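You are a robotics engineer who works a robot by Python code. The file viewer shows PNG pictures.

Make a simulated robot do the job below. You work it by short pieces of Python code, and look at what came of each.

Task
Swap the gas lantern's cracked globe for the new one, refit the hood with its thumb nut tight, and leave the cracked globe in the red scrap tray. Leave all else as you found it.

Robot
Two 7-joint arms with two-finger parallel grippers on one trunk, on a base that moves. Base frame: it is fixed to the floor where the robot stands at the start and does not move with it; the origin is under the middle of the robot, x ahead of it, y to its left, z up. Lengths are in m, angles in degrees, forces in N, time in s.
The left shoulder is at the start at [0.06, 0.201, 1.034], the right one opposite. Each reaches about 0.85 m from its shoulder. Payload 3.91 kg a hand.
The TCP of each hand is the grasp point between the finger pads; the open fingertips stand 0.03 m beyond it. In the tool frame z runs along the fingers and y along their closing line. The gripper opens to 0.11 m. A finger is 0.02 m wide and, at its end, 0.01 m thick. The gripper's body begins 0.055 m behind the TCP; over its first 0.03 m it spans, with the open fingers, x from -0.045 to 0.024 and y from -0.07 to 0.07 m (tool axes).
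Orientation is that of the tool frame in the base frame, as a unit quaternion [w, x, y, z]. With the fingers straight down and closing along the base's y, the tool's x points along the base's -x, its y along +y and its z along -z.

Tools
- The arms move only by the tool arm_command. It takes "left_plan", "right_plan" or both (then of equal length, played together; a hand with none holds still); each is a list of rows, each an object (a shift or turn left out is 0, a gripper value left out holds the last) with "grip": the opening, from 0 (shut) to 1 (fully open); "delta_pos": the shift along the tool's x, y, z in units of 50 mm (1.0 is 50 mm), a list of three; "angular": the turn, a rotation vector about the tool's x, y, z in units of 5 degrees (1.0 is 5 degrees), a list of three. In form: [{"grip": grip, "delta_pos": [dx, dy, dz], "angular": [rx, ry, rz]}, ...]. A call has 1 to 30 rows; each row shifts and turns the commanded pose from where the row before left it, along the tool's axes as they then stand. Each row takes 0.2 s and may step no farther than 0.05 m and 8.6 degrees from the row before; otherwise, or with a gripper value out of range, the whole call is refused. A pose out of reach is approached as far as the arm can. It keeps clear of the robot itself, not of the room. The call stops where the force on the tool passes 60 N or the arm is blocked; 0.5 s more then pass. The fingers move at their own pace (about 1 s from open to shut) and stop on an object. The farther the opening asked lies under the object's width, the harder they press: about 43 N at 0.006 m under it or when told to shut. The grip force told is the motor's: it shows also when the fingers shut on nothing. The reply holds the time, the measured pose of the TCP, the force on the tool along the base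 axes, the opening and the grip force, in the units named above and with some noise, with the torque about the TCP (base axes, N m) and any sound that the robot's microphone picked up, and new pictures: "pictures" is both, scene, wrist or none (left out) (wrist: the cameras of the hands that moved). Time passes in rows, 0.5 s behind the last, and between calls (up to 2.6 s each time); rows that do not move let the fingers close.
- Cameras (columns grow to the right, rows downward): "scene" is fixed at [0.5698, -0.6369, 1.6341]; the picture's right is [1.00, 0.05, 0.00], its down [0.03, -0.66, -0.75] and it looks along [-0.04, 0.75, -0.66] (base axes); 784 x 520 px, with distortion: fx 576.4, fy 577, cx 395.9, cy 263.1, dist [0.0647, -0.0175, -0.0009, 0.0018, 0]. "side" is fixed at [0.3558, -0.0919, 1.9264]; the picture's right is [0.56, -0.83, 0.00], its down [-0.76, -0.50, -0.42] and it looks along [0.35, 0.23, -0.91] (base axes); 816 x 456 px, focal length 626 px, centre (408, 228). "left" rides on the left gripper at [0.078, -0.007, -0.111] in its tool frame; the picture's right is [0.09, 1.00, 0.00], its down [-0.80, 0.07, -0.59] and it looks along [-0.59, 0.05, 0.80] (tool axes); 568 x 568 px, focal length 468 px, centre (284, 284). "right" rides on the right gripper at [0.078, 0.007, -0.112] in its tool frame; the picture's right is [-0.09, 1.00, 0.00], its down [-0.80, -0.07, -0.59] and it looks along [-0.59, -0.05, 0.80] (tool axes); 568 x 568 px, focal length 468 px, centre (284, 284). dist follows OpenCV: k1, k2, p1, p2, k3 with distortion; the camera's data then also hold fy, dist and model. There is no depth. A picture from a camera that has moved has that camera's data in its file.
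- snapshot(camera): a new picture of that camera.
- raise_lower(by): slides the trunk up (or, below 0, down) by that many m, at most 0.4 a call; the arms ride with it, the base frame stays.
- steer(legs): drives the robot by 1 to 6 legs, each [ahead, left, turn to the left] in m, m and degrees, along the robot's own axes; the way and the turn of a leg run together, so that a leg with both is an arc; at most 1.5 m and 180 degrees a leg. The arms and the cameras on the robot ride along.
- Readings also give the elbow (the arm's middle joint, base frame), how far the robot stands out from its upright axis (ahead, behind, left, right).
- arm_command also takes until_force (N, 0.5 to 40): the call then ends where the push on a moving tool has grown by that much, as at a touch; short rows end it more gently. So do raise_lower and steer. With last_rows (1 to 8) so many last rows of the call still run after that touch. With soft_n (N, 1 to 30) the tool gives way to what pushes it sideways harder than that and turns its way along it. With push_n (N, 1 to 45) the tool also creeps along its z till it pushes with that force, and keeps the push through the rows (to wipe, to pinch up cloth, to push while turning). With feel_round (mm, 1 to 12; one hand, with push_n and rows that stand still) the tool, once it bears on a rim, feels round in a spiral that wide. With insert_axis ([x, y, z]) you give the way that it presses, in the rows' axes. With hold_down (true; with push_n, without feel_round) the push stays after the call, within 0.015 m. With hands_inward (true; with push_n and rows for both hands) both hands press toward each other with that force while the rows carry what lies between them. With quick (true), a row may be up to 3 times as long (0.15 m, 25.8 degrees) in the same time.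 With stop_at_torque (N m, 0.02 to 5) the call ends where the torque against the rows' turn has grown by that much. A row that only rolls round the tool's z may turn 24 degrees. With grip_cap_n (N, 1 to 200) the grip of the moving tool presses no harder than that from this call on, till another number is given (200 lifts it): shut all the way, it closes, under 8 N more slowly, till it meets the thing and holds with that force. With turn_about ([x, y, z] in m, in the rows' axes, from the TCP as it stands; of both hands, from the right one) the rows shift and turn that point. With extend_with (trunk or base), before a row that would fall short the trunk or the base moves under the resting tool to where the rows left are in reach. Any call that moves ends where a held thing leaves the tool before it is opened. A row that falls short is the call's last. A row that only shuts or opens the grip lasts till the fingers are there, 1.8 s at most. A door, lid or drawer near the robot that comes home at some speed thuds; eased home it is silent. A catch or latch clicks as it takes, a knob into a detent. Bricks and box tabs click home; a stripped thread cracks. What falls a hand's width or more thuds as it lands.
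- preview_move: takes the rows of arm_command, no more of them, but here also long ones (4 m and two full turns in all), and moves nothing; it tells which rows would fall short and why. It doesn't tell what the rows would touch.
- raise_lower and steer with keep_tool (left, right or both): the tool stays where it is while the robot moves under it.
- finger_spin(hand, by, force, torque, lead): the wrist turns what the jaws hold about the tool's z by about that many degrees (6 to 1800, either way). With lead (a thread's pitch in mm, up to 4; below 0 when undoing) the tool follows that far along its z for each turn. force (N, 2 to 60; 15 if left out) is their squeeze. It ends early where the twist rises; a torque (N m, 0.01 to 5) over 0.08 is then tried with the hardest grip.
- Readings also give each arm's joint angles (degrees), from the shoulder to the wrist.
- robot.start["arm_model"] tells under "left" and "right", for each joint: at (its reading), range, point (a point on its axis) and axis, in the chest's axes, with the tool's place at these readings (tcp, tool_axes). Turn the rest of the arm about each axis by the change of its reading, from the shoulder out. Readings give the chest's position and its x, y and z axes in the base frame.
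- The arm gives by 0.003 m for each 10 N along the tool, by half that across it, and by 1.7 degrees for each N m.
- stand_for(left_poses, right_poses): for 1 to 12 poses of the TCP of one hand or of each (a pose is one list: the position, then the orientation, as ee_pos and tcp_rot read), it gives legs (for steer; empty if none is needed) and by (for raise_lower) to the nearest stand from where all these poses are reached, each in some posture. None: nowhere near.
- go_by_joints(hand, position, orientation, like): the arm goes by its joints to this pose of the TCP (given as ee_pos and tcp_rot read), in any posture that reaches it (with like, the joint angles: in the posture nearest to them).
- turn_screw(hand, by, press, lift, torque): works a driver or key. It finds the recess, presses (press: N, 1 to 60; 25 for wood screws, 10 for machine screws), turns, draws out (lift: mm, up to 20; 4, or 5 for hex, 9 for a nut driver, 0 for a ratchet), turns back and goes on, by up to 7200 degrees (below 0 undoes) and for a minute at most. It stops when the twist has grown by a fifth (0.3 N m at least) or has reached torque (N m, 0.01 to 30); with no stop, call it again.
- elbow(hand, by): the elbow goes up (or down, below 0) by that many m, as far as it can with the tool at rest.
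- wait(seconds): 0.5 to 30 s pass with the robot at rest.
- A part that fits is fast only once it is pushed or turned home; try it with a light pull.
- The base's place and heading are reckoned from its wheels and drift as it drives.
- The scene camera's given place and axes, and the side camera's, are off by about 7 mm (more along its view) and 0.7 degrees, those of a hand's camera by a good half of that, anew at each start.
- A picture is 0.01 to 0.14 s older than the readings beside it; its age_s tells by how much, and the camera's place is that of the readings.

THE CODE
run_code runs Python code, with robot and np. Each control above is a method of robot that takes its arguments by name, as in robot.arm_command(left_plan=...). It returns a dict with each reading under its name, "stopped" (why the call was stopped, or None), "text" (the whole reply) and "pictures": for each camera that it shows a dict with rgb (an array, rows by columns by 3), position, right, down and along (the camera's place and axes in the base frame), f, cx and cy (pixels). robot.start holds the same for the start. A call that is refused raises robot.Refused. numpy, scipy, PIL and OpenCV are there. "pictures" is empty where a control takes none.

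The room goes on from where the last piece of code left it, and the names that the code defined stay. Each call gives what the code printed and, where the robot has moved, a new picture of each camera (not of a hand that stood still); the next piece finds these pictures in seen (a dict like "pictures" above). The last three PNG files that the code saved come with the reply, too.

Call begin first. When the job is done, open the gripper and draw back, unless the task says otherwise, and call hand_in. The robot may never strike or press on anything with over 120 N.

Request:
begin()

```text
The code runs in /workdir/runs/start0.
time_s: 0.0
left_ee_pos: [0.3331, 0.2954, 1.2549]
left_tcp_rot: [-0.001, 0.0, 1.0, 0.0]
left_wrist_force: [-0.2, -0.7, 0.5]
left_moment: [0.0, 0.03, 0.01]
left_grip_width: 0.1101
left_gripper_force: 0.0
left_joint angles: [-0.5, -3.2, 10.6, 75.3, -20.4, 110.6, 4.4]
left_elbow: [0.0386, 0.3158, 1.3521]
right_ee_pos: [0.3025, -0.0643, 1.2873]
right_tcp_rot: [0.0, 0.0, 1.0, 0.001]
right_wrist_force: [1.0, 0.3, 0.1]
right_moment: [-0.01, 0.0, 0.01]
right_grip_width: 0.1099
right_gripper_force: 0.0
right_joint angles: [-71.2, 12.4, -27.7, 68.9, -9.6, 113.7, 40.5]
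right_elbow: [0.0816, -0.2515, 1.3673]
trunk travel left (down, up): [-0.478, 0.112]
robot x, y, heading: [0.0007, 0.002, 0.1]
stands out: [0.379, 0.287, 0.383, 0.329]
chest position: [0.0014, -0.0002, 1.0337]
chest axes: [[1.0, 0.0, -0.0009], [0.0, 1.0, -0.0005], [0.0009, 0.0005, 1.0]]
at 0 s; pictures: scene, right, left, side
```

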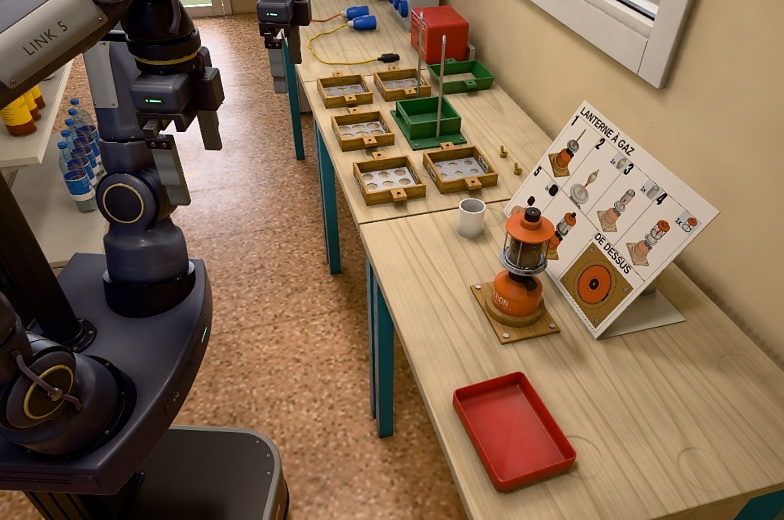

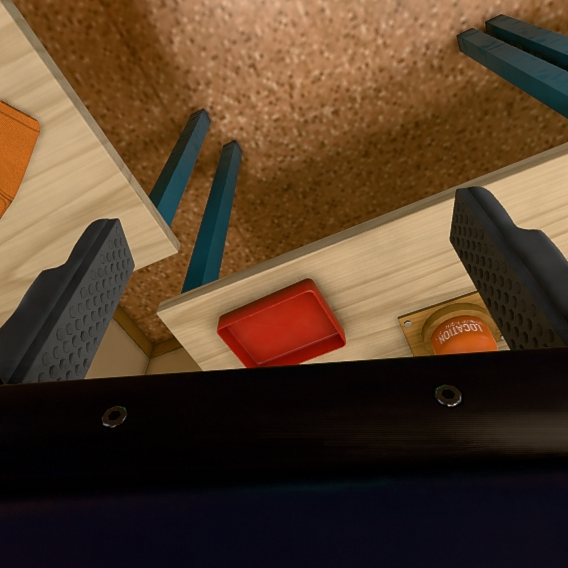

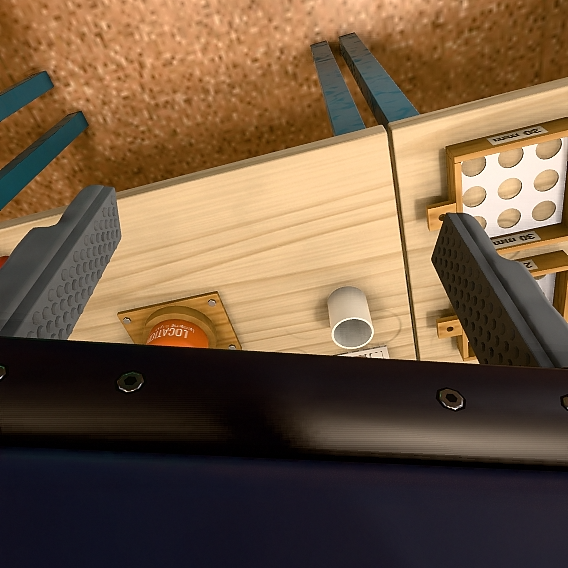

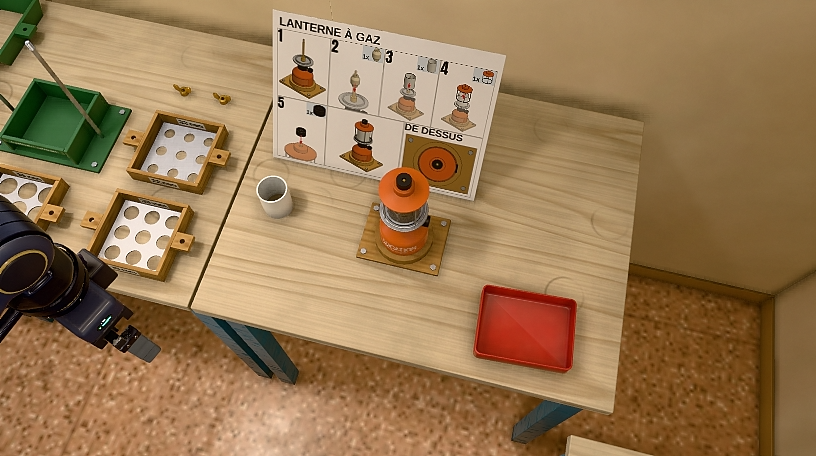

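```python
from PIL import Image
import cv2
P=robot.start['pictures']
print(robot.start.keys())
for k,v in P.items(): print(k,{a:b for a,b in v.items() if a!='rgb'})
def crop(pic,x0,y0,x1,y1,s,name):
    im=Image.fromarray(pic['rgb'] if isinstance(pic,dict) else pic).crop((x0,y0,x1,y1)).resize((int((x1-x0)*s),int((y1-y0)*s)),Image.LANCZOS); im.save(name)
crop(P['side'],260,0,520,290,4,'a.png')
crop(P['scene'],440,90,730,350,4,'b.png')
print(robot.start['arm_model'])
```

```text
dict_keys(['stopped', 'text', 'time_s', 'left_ee_pos', 'left_tcp_rot', 'left_wrist_force', 'left_moment', 'left_grip_width', 'left_gripper_force', 'left_joint angles', 'left_elbow', 'right_ee_pos', 'right_tcp_rot', 'right_wrist_force', 'right_moment', 'right_grip_width', 'right_gripper_force', 'right_joint angles', 'right_elbow', 'trunk travel left (down, up)', 'robot x, y, heading', 'stands out', 'chest position', 'chest axes', 'pictures', 'arm_model'])
scene {'position': array([ 0.5698, -0.6369,  1.6341]), 'right': array([0.9987, 0.0519, 0.    ]), 'down': array([ 0.0341, -0.6573, -0.7529]), 'along': array([-0.039 ,  0.7519, -0.6582]), 'f': 576.4, 'cx': 395.9, 'cy': 263.1, 'fy': 577.0, 'dist': array([ 0.0647, -0.0175, -0.0009,  0.0018,  0.    ]), 'model': 'radial', 'age_s': 0.037}
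right {'position': array([ 0.2237, -0.0567,  1.3983]), 'right': array([ 8.92e-02,  9.96e-01, -6.00e-04]), 'down': array([ 0.8013, -0.0714,  0.594 ]), 'along': array([ 0.5916, -0.0534, -0.8045]), 'f': 468.3, 'cx': 284.0, 'cy': 284.0, 'age_s': 0.054}
left {'position': array([0.2548, 0.2895, 1.3664]), 'right': array([-0.0891,  0.996 , -0.0021]), 'down': array([0.8012, 0.0729, 0.5938]), 'along': array([ 0.5917,  0.0512, -0.8045]), 'f': 468.3, 'cx': 284.0, 'cy': 284.0, 'age_s': 0.043}
side {'position': array([ 0.3558, -0.0919,  1.9264]), 'right': array([ 0.5551, -0.8318,  0.    ]), 'down': array([-0.756 , -0.5045, -0.4171]), 'along': array([ 0.3469,  0.2315, -0.9089]), 'f': 626.4, 'cx': 408.0, 'cy': 228.0, 'age_s': 0.024}
{'left': {'at': [-0.55, -3.17, 10.64, 75.31, -20.43, 110.58, 4.37], 'range': [[-129.0, 129.0], [-84.0, 118.0], [-147.0, 147.0], [2.0, 152.0], [-164.0, 164.0], [-115.0, 115.0], [-172.0, 172.0]], 'point': [[0.0592, 0.1458, -0.1508], [0.059, 0.2009, 0.0004], [0.0534, 0.2356, 0.0955], [0.0401, 0.3166, 0.3174], [0.1333, 0.3095, 0.3526], [0.3312, 0.2943, 0.4273], [0.3313, 0.2944, 0.3573]], 'axis': [[-0.0009, 0.3424, 0.9396], [0.0098, 0.9395, -0.3424], [0.0561, -0.3424, -0.9379], [0.194, 0.9252, -0.3262], [-0.9332, 0.0715, -0.3523], [0.0762, 0.9971, 0.0005], [-0.0008, -0.0004, 1.0]], 'slides': [False, False, False, False, False, False, False], 'tcp': [0.3314, 0.2944, 0.2223], 'tool_axes': [[-1.0, 0.0001, -0.0008], [0.0001, 1.0, 0.0004], [0.0008, 0.0004, -1.0]]}, 'right': {'at': [-71.19, 12.36, -27.73, 68.89, -9.57, 113.74, 40.48], 'range': [[-129.0, 129.0], [-84.0, 118.0], [-147.0, 147.0], [2.0, 152.0], [-164.0, 164.0], [-115.0, 115.0], [-172.0, 172.0]], 'point': [[0.0592, -0.1467, -0.151], [0.059, -0.2019, 0.0002], [0.066, -0.2166, 0.1003], [0.0821, -0.251, 0.3338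], [0.1515, -0.1916, 0.3742], [0.2991, -0.0656, 0.4599], [0.2992, -0.0655, 0.3899]], 'axis': [[0.0009, 0.3434, -0.9392], [-0.9467, 0.3029, 0.1099], [0.0681, -0.1451, 0.9871], [-0.6915, 0.7063, 0.1515], [0.6955, 0.5941, 0.4041], [-0.6494, 0.7605, -0.0006], [0.0017, 0.0006, -1.0]], 'slides': [False, False, False, False, False, False, False], 'tcp': [0.2994, -0.0655, 0.2549], 'tool_axes': [[-1.0, -0.0003, -0.0017], [-0.0003, 1.0, 0.0006], [0.0017, 0.0006, -1.0]]}}
at 0 s; pictures: a.png, b.png
```

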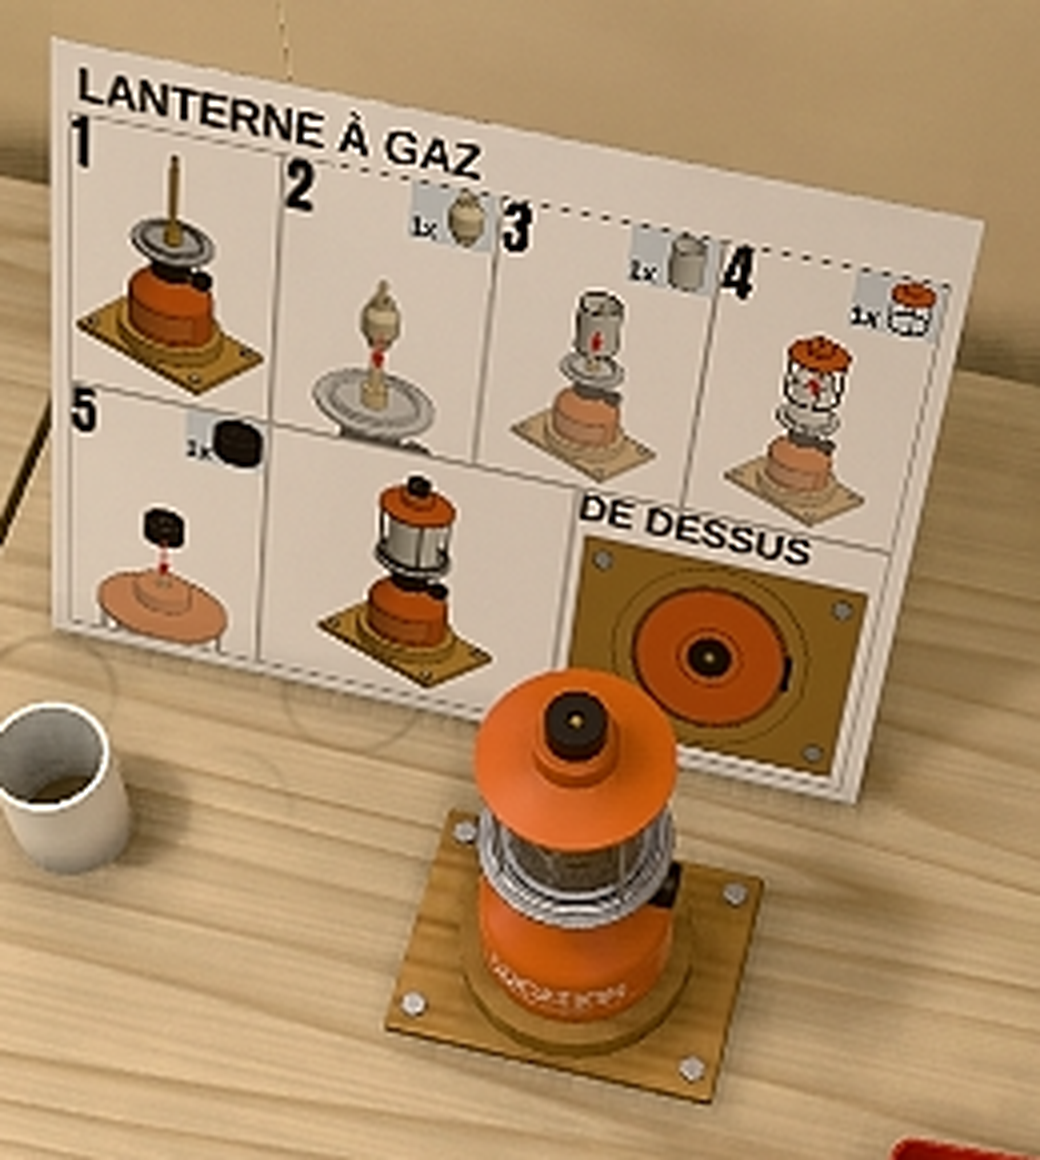

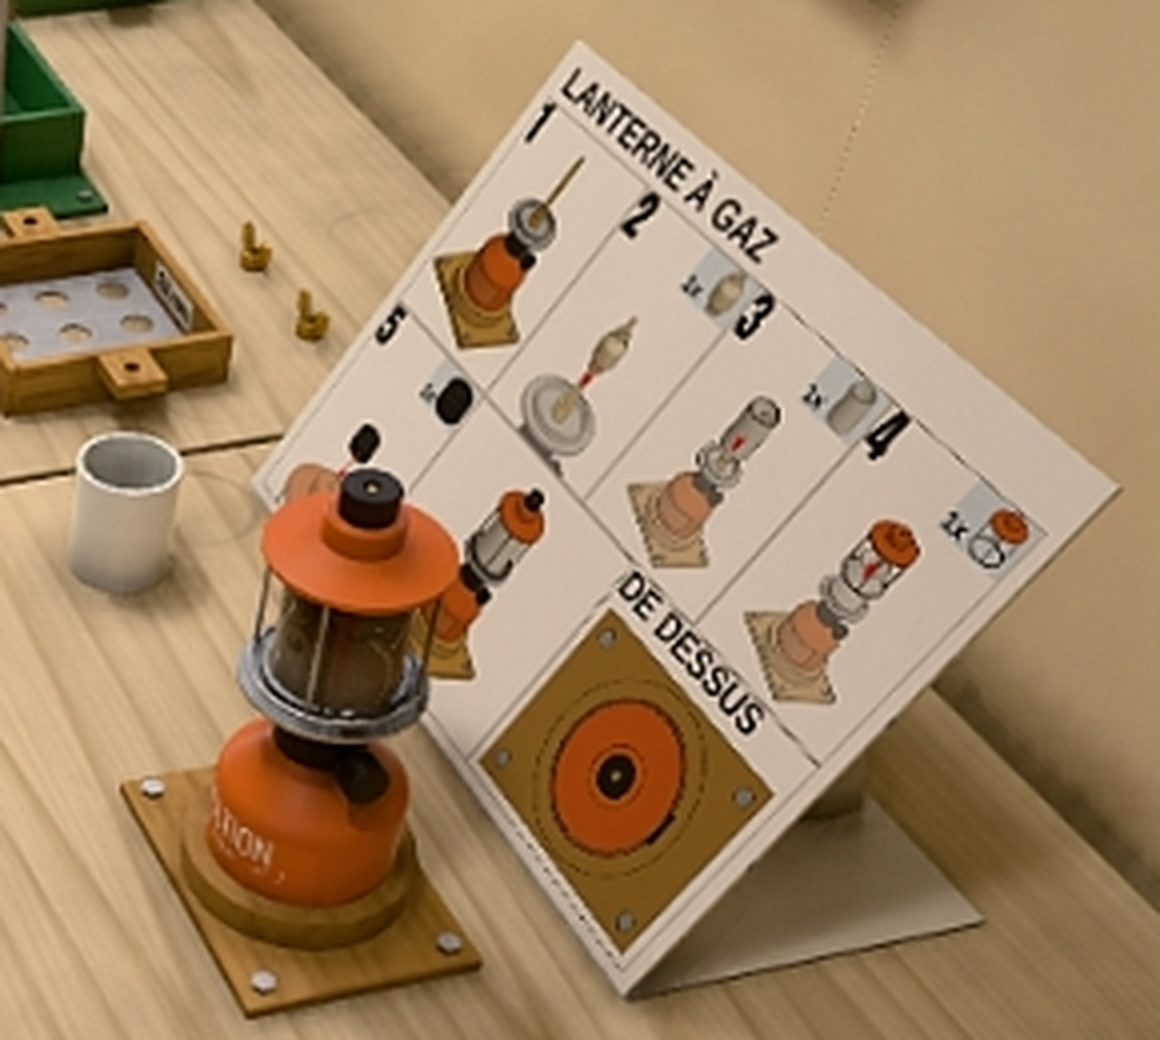

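```python
from scipy.spatial.transform import Rotation as Rot
def ray(c,u,v):
    if 'dist' in c and c['dist'] is not None:
        K=np.array([[c['f'],0,c['cx']],[0,c.get('fy',c['f']),c['cy']],[0,0,1]])
        x,y=cv2.undistortPoints(np.array([[[u,v]]],float),K,np.array(c['dist'],float))[0,0]
    else:
        x=(u-c['cx'])/c['f'];y=(v-c['cy'])/c['f']
    d=np.array(c['right'])*x+np.array(c['down'])*y+np.array(c['along'])
    return np.array(c['position']),d/np.linalg.norm(d)
def tri(obs):
    A=np.zeros((3,3));b=np.zeros(3);rs=[]
    for c,u,v in obs:
        o,d=ray(c,u,v);M=np.eye(3)-np.outer(d,d);A+=M;b+=M@o;rs.append((o,M))
    p=np.linalg.solve(A,b)
    return p,[round(float(np.linalg.norm(M@(p-o))),4) for o,M in rs]
def proj(c,p):
    p=np.atleast_2d(np.array(p,float))-np.array(c['position'])
    z=p@np.array(c['along']);x=p@np.array(c['right'])/z;y=p@np.array(c['down'])/z
    if 'dist' in c:
        k1,k2,p1,p2,k3=c['dist'];r2=x*x+y*y;g=1+k1*r2+k2*r2**2+k3*r2**3
        x,y=x*g+2*p1*x*y+p2*(r2+2*x*x),y*g+p1*(r2+2*y*y)+2*p2*x*y
    return np.stack([c['f']*x+c['cx'],c.get('fy',c['f'])*y+c['cy']],1)
def onz(c,u,v,z):
    o,d=ray(c,u,v);return o+d*(z-o[2])/d[2]
np.set_printoptions(precision=4,suppress=True)
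sd=lambda x,y:(P['side'],260+x/4-.5,y/4-.5)
sc=lambda x,y:(P['scene'],440+x/4-.5,90+y/4-.5)
print('nut',tri([sd(576,720),sc(372,488)]))
print('newglobe top',tri([sd(50,753),sc(130,459)]))
for a,b in [((465,831),None),((413,1002),(152,786)),((692,1068),(263,981)),((735,891),(449,941))]:
    if b: print('screw',tri([sd(*a),sc(*b)]))
print('card tl',tri([sd(53,38),sc(578,40)]))
print('card tr',tri([sd(984,222),sc(1122,487)]))
print('card br',tri([sd(856,802),sc(628,998)]))
print('card bl',tri([sd(52,632),sc(252,488)]))
print('tablecorner',tri([(P['side'],192,309),(P['scene'],359,225)]))
for a,b in [((484,286),(523,372)),((577,300),(577,455)),((572,369),(499,487)),((474,352),(453,392))]:
    print('tray',tri([(P['side'],*a),(P['scene'],*b)]))
```

```text
nut (array([0.7626, 0.1878, 1.0407]), [0.0011, 0.0011])
newglobe top (array([0.6845, 0.4377, 0.8765]), [0.0013, 0.0013])
screw (array([0.6935, 0.2382, 0.813 ]), [0.0002, 0.0002])
screw (array([0.7391, 0.1082, 0.8117]), [0.0009, 0.0009])
screw (array([0.8309, 0.1418, 0.8084]), [0.0006, 0.0006])
card tl (array([0.9143, 0.5733, 1.064 ]), [0.0027, 0.0027])
card tr (array([1.0577, 0.1713, 1.062 ]), [0.002, 0.002])
card br (array([0.9123, 0.12  , 0.7971]), [0.0, 0.0])
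card bl (array([0.7679, 0.5229, 0.7965]), [0.003, 0.003])
tablecorner (array([0.4251, 0.4343, 0.8101]), [0.0025, 0.0025])
tray (array([0.7554, 0.0054, 0.8307]), [0.0015, 0.0015])
tray (array([ 0.8199, -0.1502,  0.8371]), [0.0022, 0.0022])
tray (array([ 0.703 , -0.2023,  0.8286]), [0.0053, 0.0053])
tray (array([ 0.6363, -0.0438,  0.8329]), [0.0015, 0.0015])
at 0 s; pictures: none, as the robot has not moved
```

```python
th=np.radians(19.6);U=np.array([np.cos(th),np.sin(th),0]);V=np.array([-np.sin(th),np.cos(th),0])
uv=lambda p:np.array([p@U,p@V,p[2]])
for n,c,px in [('t1 corner',P['side'],(612,413)),('t1 corner',P['right'],(157,305)),('t1 edge',P['right'],(567,143)),('t1 edge',P['left'],(387,124)),('t2 corner',P['side'],(568,436)),('t2 corner',P['right'],(180,248)),('t2 edge',P['right'],(15,0)),('t2',P['side'],(660,455))]:
    p=onz(c,*px,0.80);print(n,p,uv(p))
print(tri([(P['side'],568,436),(P['right'],180,248)]), tri([(P['side'],612,413),(P['right'],157,305)]))
for z in (0.2,0.3,0.4): print('base',onz(P['scene'],262,432,z),onz(P['scene'],287,490,z))
for z in (0.8,0.85,0.9): print('chest',onz(P['scene'],210,310,z))
def Rdown(yaw):
    return Rot.from_euler('z',yaw,degrees=True)*Rot.from_matrix(np.diag([-1,1,-1.]))
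def q(R): x,y,z,w=R.as_quat();return [float(w),float(x),float(y),float(z)]
def Rq(qq): return Rot.from_quat([qq[1],qq[2],qq[3],qq[0]])
pose=lambda p,R:[float(a) for a in p]+q(R)
print(robot.stand_for(right_poses=[pose([.763,.188,1.03],Rdown(20)),pose([.763,.188,1.2],Rdown(20)),pose([.73,-.1,.87],Rdown(20)),pose([.684,.438,.86],Rdown(20))]))
print(robot.stand_for(left_poses=[pose([.763,.188,1.03],Rdown(20)),pose([.763,.188,1.2],Rdown(20)),pose([.73,-.1,.87],Rdown(20)),pose([.684,.438,.86],Rdown(20))]))
```

```text
t1 corner [ 0.688  -0.2975  0.8   ] [ 0.5484 -0.5111  0.8   ]
t1 corner [ 0.6879 -0.308   0.8   ] [ 0.5447 -0.5209  0.8   ]
t1 edge [0.4696 0.29   0.8   ] [0.5396 0.1157 0.8   ]
t1 edge [0.4225 0.4274 0.8   ] [0.5414 0.2609 0.8   ]
t2 corner [ 0.6114 -0.2516  0.8   ] [ 0.4916 -0.4421  0.8   ]
t2 corner [ 0.5828 -0.2461  0.8   ] [ 0.4665 -0.4274  0.8   ]
t2 edge [ 0.2517 -0.3559  0.8   ] [ 0.1177 -0.4197  0.8   ]
t2 [ 0.6706 -0.3958  0.8   ] [ 0.499  -0.5978  0.8   ]
(array([ 0.6255, -0.2646,  0.7313]), [0.0036, 0.0036]) (array([ 0.6836, -0.3003,  0.8081]), [0.0048, 0.0048])
base [0.1452 0.2604 0.2   ] [0.249  0.0959 0.2   ]
base [0.1748 0.1979 0.3   ] [0.2713 0.0448 0.3   ]
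base [0.2044 0.1353 0.4   ] [ 0.2937 -0.0063  0.4   ]
chest [0.156  0.1542 0.8   ]
chest [0.1808 0.1068 0.85  ]
chest [0.2056 0.0593 0.9   ]
{'stopped': None, 'text': 'legs: [[0.225, 0.15, 0.0], [0.0, 0.0, 30.0]]\nby: 0.1', 'legs': [[0.225, 0.15, 0.0], [0.0, 0.0, 30.0]], 'by': 0.1, 'pictures': {}}
{'stopped': None, 'text': 'legs: [[0.3, 0.0, 0.0]]\nby: 0.1', 'legs': [[0.3, 0.0, 0.0]], 'by': 0.1, 'pictures': {}}
at 0 s; pictures: scene, side
```

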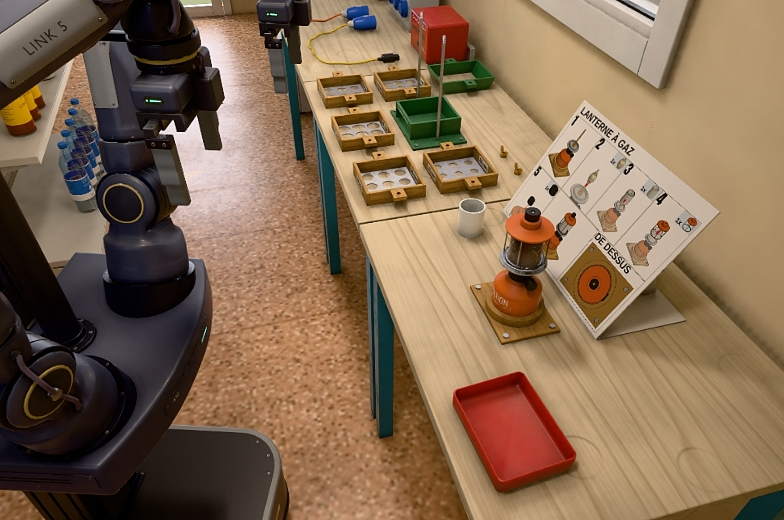

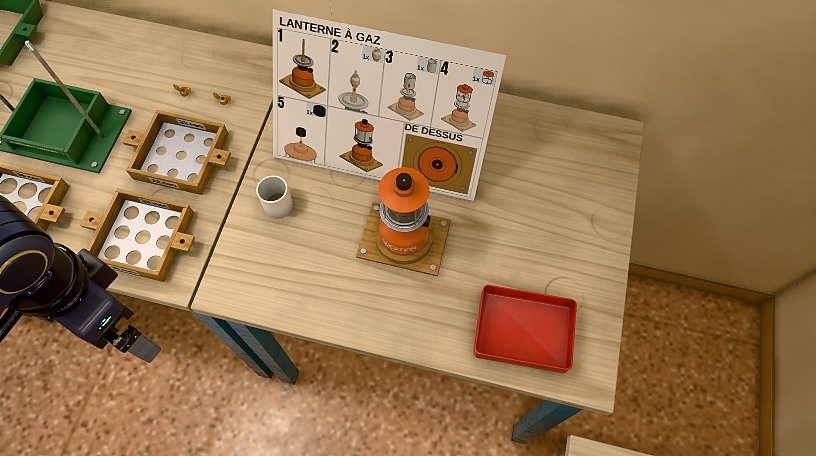

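```python
r=robot.raise_lower(by=0.08)
r=robot.steer(legs=[[0.2,0.10,0],[0,0,19.6]])
print(r['text'])
```

```text
time_s: 4.4
left_ee_pos: [0.4187, 0.4867, 1.3343]
left_tcp_rot: [0.0, -0.169, 0.986, -0.001]
left_wrist_force: [-0.7, -0.2, -0.6]
left_moment: [0.01, 0.0, 0.05]
left_grip_width: 0.1101
left_gripper_force: 0.0
left_joint angles: [0.0, -3.2, 11.0, 75.3, -20.3, 110.6, 4.3]
left_elbow: [0.1356, 0.4091, 1.4282]
right_ee_pos: [0.5079, 0.1369, 1.3666]
right_tcp_rot: [-0.001, -0.169, 0.986, -0.001]
right_wrist_force: [-0.2, -0.5, 0.7]
right_moment: [0.0, 0.02, -0.01]
right_grip_width: 0.1099
right_gripper_force: 0.0
right_joint angles: [-71.4, 12.4, -28.0, 68.9, -9.5, 113.8, 40.5]
right_elbow: [0.3637, -0.1105, 1.4445]
trunk travel left (down, up): [-0.558, 0.032]
robot x, y, heading: [0.2033, 0.0959, 19.4]
stands out: [0.379, 0.287, 0.383, 0.329]
chest position: [0.2043, 0.0974, 1.1132]
chest axes: [[0.9431, 0.3324, -0.0009], [-0.3324, 0.9431, -0.0004], [0.0007, 0.0007, 1.0]]
at 4 s; pictures: scene, right, left, side
```

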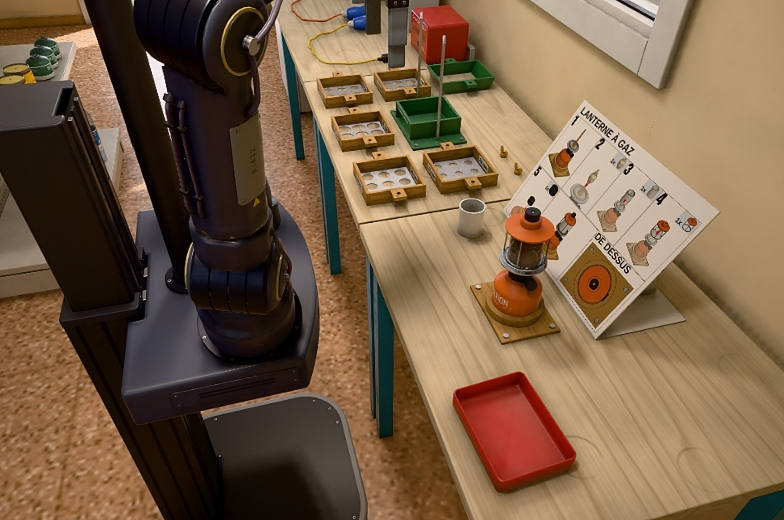

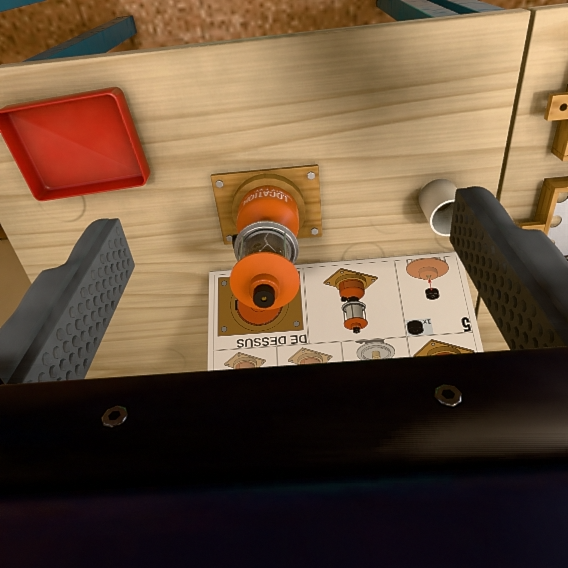

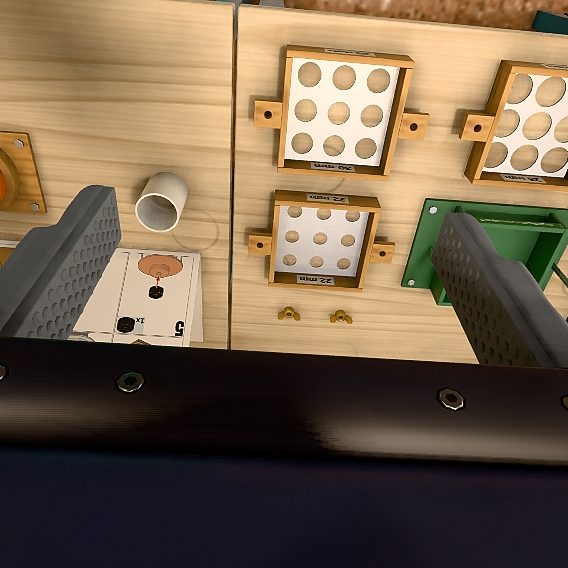

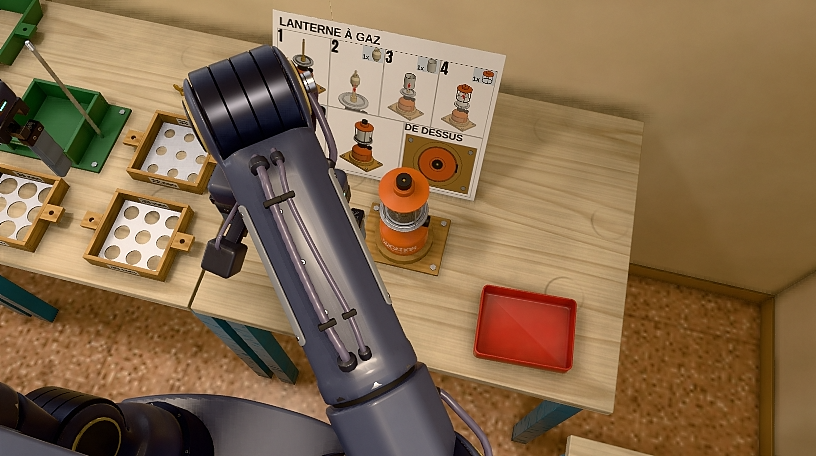

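```python
S={'r':r}
def upd(r):
    S['r']=r;return r
def cur(h):
    r=S['r'];return np.array(r[h+'_ee_pos'],float),Rq(r[h+'_tcp_rot'])
def rows_to(p0,R0,p1,R1,step=0.03,ang=7,grip=None,nmin=1):
    p1=np.array(p1,float);rv=(R0.inv()*R1).as_rotvec()
    n=max(nmin,int(np.ceil(np.linalg.norm(p1-p0)/step)),int(np.ceil(np.degrees(np.linalg.norm(rv))/ang)))
    rows=[]
    for i in range(n):
        Ri=R0*Rot.from_rotvec(rv*i/n)
        row={'delta_pos':[float(a) for a in Ri.inv().apply((p1-p0)/n)/0.05],'angular':[float(a) for a in np.degrees(rv/n)/5]}
        if grip is not None: row['grip']=grip
        rows.append(row)
    return rows
def show(h,r=None):
    r=r or S['r'];p,R=np.array(r[h+'_ee_pos']),Rq(r[h+'_tcp_rot']);M=R.as_matrix()
    print(h,'t',r['time_s'],'p',p,'z',M[:,2].round(3),'yaw',round(np.degrees(np.arctan2(-M[0,1],M[1,1])),1),'F',r[h+'_wrist_force'],'M',r[h+'_moment'],'w',r[h+'_grip_width'],'gf',r[h+'_gripper_force'],'stop',r['stopped'],'J',r[h+'_joint angles'])
    for l in r['text'].split('\n'):
        if not any(l.startswith(k) for k in ('time_s','left_','right_','trunk travel','robot x','stands out','chest')): print('   >>',l)
def go(h,p=None,R=None,step=0.03,ang=7,grip=None,pics='none',quiet=False,tail=0,**kw):
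    p0,R0=cur(h)
    if p is None:p=p0
    if R is None:R=R0
    rows=rows_to(p0,R0,p,R,step,ang,grip)+[{}]*tail
    while rows:
        r=upd(robot.arm_command(**{h+'_plan':rows[:30]},pictures=pics if len(rows)<=30 else 'none',**kw));rows=rows[30:]
        if r['stopped']:break
    if not quiet: show(h)
    return r
def prev(h,p,R):
    p0,R0=cur(h);print(robot.preview_move(**{h+'_plan':rows_to(p0,R0,p,R,0.05,8.5)[:30]})['text'])
def snap(c):
    r=robot.snapshot(camera=c);return r['pictures'][c]
print(tri([(seen['right'],263,296),(P['side'],403.5,179.5),(P['scene'],532.5,211.5)]))
L=np.array([.7626,.1878,1.04])
prev('right',L+[0,0,0.09],Rdown(20))
prev('right',L+[0,0,0.2],Rdown(20))
```

```text
(array([0.7607, 0.1804, 1.0485]), [0.0042, 0.0054, 0.0018])
every row is in reach
every row is in reach
at 4 s; pictures: scene, side
```

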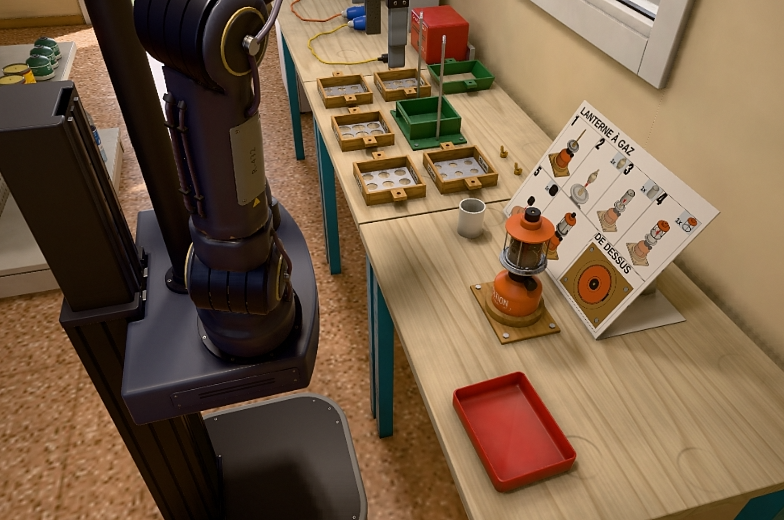

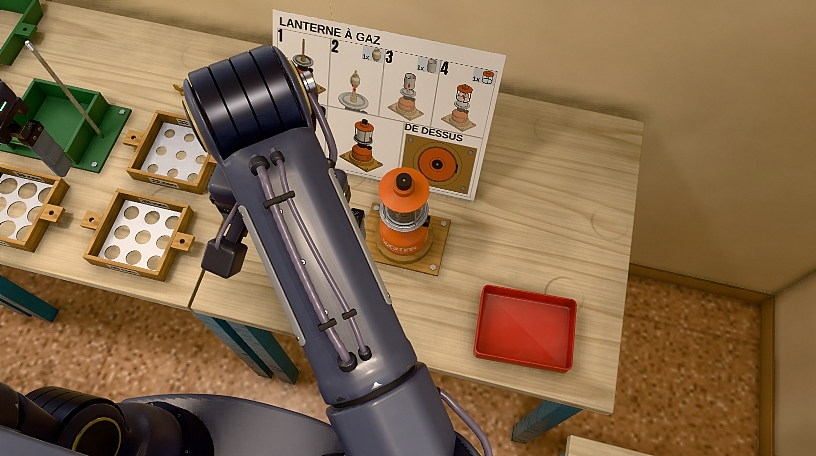

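```python
views=[]
def view(h,name=None):
    c=snap(h);p,R=cur(h);c=dict(c);c['tcp']=p;c['R']=R;c['h']=h;views.append(c)
    if name: Image.fromarray(c['rgb'][::-1,::-1]).resize((1136,1136),Image.LANCZOS).save(name)
    return c
L=np.array([.760,.182,1.045])
go('right',L-0.12*U+[0,0,0.10],Rdown(20));view('right','a.png')
go('right',L-0.05*U+[0,0,0.07],Rdown(20));view('right','b.png')
```

```text
right t 7.2 p [0.6484 0.1408 1.1482] z [-0.     0.002 -1.   ] yaw 19.9 F [-0.1, 0.1, -0.1] M [0.0, -0.01, 0.0] w 0.1099 gf 0.0 stop None J [-49.8, 24.2, -34.1, 91.8, -5.9, 74.0, 18.8]
   >> right joints allow a turn about the tool's z of: [210.0, -200.0]
right t 8.4 p [0.7102 0.1663 1.1135] z [-0.002  0.002 -1.   ] yaw 19.9 F [-0.6, 0.4, -0.3] M [-0.01, 0.02, 0.02] w 0.1099 gf 0.0 stop None J [-40.4, 36.2, -31.7, 80.5, -1.3, 72.3, 13.0]
   >> right joints allow a turn about the tool's z of: [200.0, -210.0]
at 8 s; pictures: scene, right, side, a.png, b.png
```

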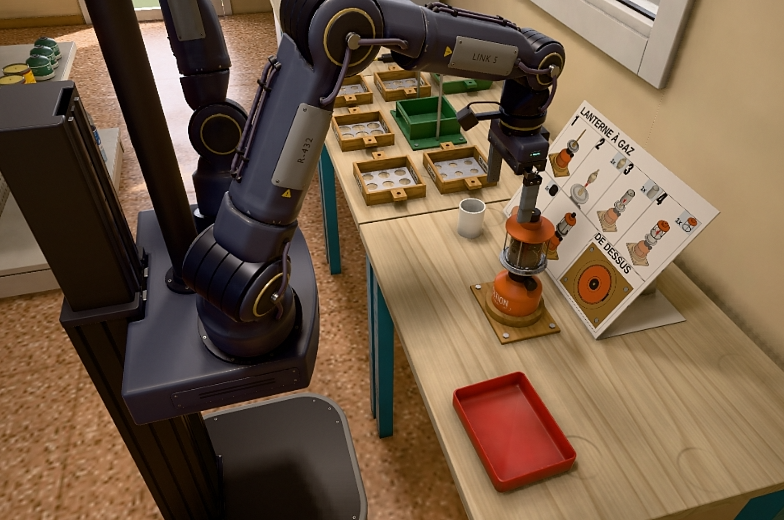

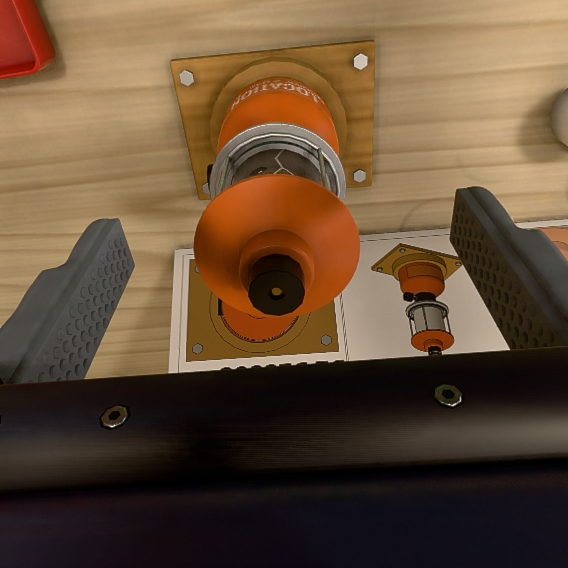

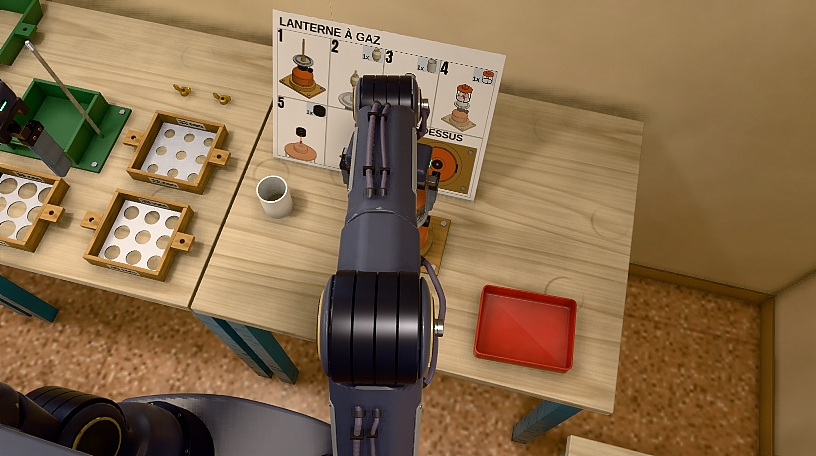

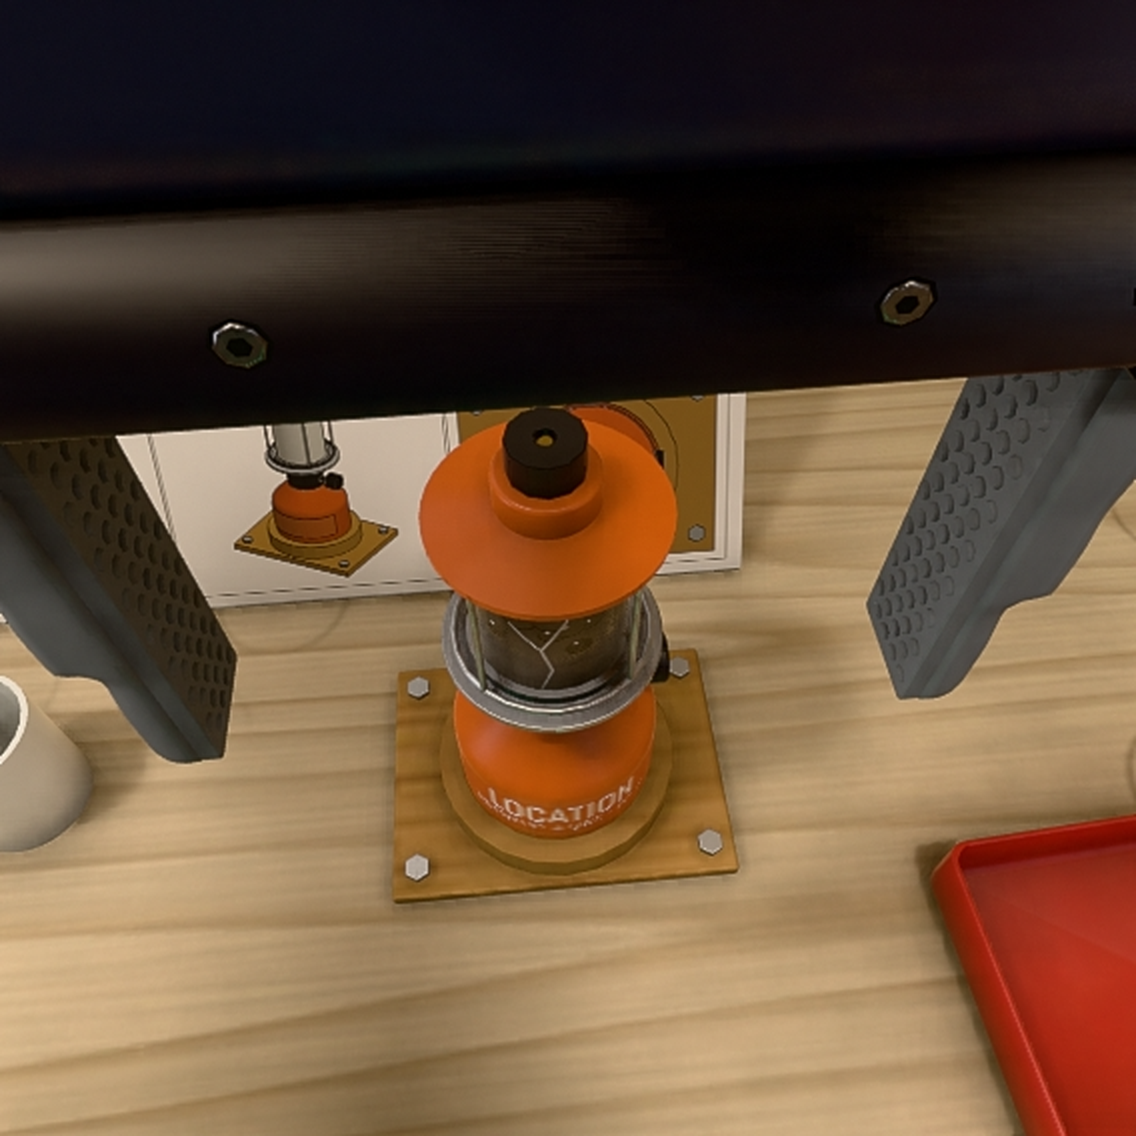

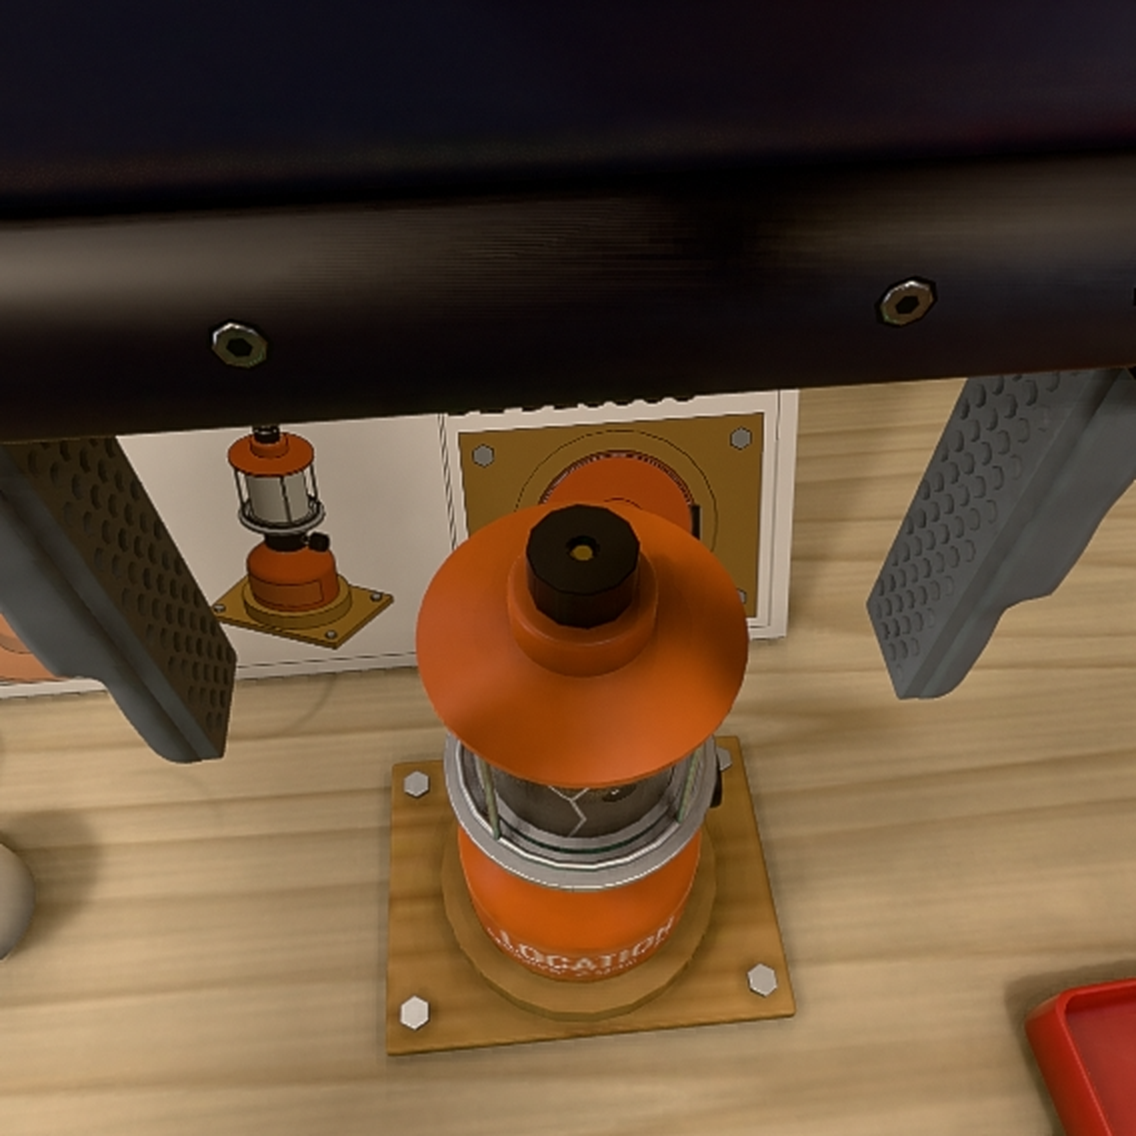

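```python
for yaw,dz in [(20,0.06),(110,0.06),(-70,0.06),(-150,0.06)]:
    if yaw==-70: go('right',L+[0,0,dz],Rdown(20),quiet=True)
    go('right',L+[0,0,dz],Rdown(yaw),tail=2);view('right')
go('right',L+[0,0,0.06],Rdown(-70),quiet=True)
go('right',L+[0,0,0.15],Rdown(-70),tail=2);view('right')
go('right',L+[0,0,0.15],Rdown(20),tail=2);view('right')
def mont(ims,name,cols=3):
    h,w=ims[0].shape[:2];rows=(len(ims)+cols-1)//cols
    M=np.zeros((rows*h,cols*w,3),np.uint8)
    for i,im in enumerate(ims): M[(i//cols)*h:(i//cols+1)*h,(i%cols)*w:(i%cols+1)*w]=im
    Image.fromarray(M).save(name)
mont([v['rgb'] for v in views[2:]],'a.png')
```

```text
right t 9.4 p [0.7601 0.1832 1.1046] z [ 0.004 -0.001 -1.   ] yaw 19.9 F [-0.9, 0.1, 0.3] M [0.02, 0.0, 0.0] w 0.1099 gf 0.0 stop None J [-34.2, 44.1, -30.1, 68.2, 0.7, 75.5, 10.1]
   >> right joints allow a turn about the tool's z of: [190.0, -200.0]
right t 12.4 p [0.7613 0.1818 1.1065] z [-0.002 -0.006 -1.   ] yaw 110.1 F [-0.7, -0.2, 0.2] M [0.01, 0.0, 0.02] w 0.1099 gf 0.1 stop None J [-23.6, 41.5, -10.5, 67.8, -12.9, 77.2, -71.9]
   >> right joints allow a turn about the tool's z of: [280.0, -110.0]
right t 19.3 p [0.7584 0.1822 1.1031] z [ 0.002 -0.004 -1.   ] yaw -70.0 F [-0.3, -0.2, 0.2] M [0.02, -0.03, -0.02] w 0.1099 gf 0.1 stop None J [-43.8, 49.8, -50.8, 68.8, 16.6, 76.8, 90.1]
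   >> right joints allow a turn about the tool's z of: [100.0, -290.0]
right t 22.2 p [0.7621 0.1801 1.106 ] z [ 0.003  0.005 -1.   ] yaw -149.9 F [0.3, 0.2, 0.6] M [-0.01, -0.02, 0.0] w 0.1099 gf 0.1 stop None J [-49.0, 57.2, -67.9, 68.3, 31.9, 81.0, 160.8]
   >> right joints allow a turn about the tool's z of: [20.0, -360.0]
right t 26.3 p [0.7608 0.1813 1.1932] z [-0.003 -0.    -1.   ] yaw -70.4 F [-0.1, 1.1, 0.5] M [-0.01, -0.04, -0.05] w 0.1099 gf 0.2 stop None J [-43.2, 47.0, -51.5, 55.1, 14.9, 92.1, 92.5]
   >> right joints allow a turn about the tool's z of: [90.0, -290.0]
right t 29.4 p [0.7596 0.1818 1.1951] z [-0.002 -0.    -1.   ] yaw 20.3 F [0.3, 0.9, -0.7] M [-0.01, -0.03, 0.04] w 0.1099 gf 0.0 stop None J [-36.3, 42.3, -32.7, 54.9, 1.6, 91.2, 9.3]
   >> right joints allow a turn about the tool's z of: [180.0, -200.0]
at 29 s; pictures: scene, right, side, a.png
```

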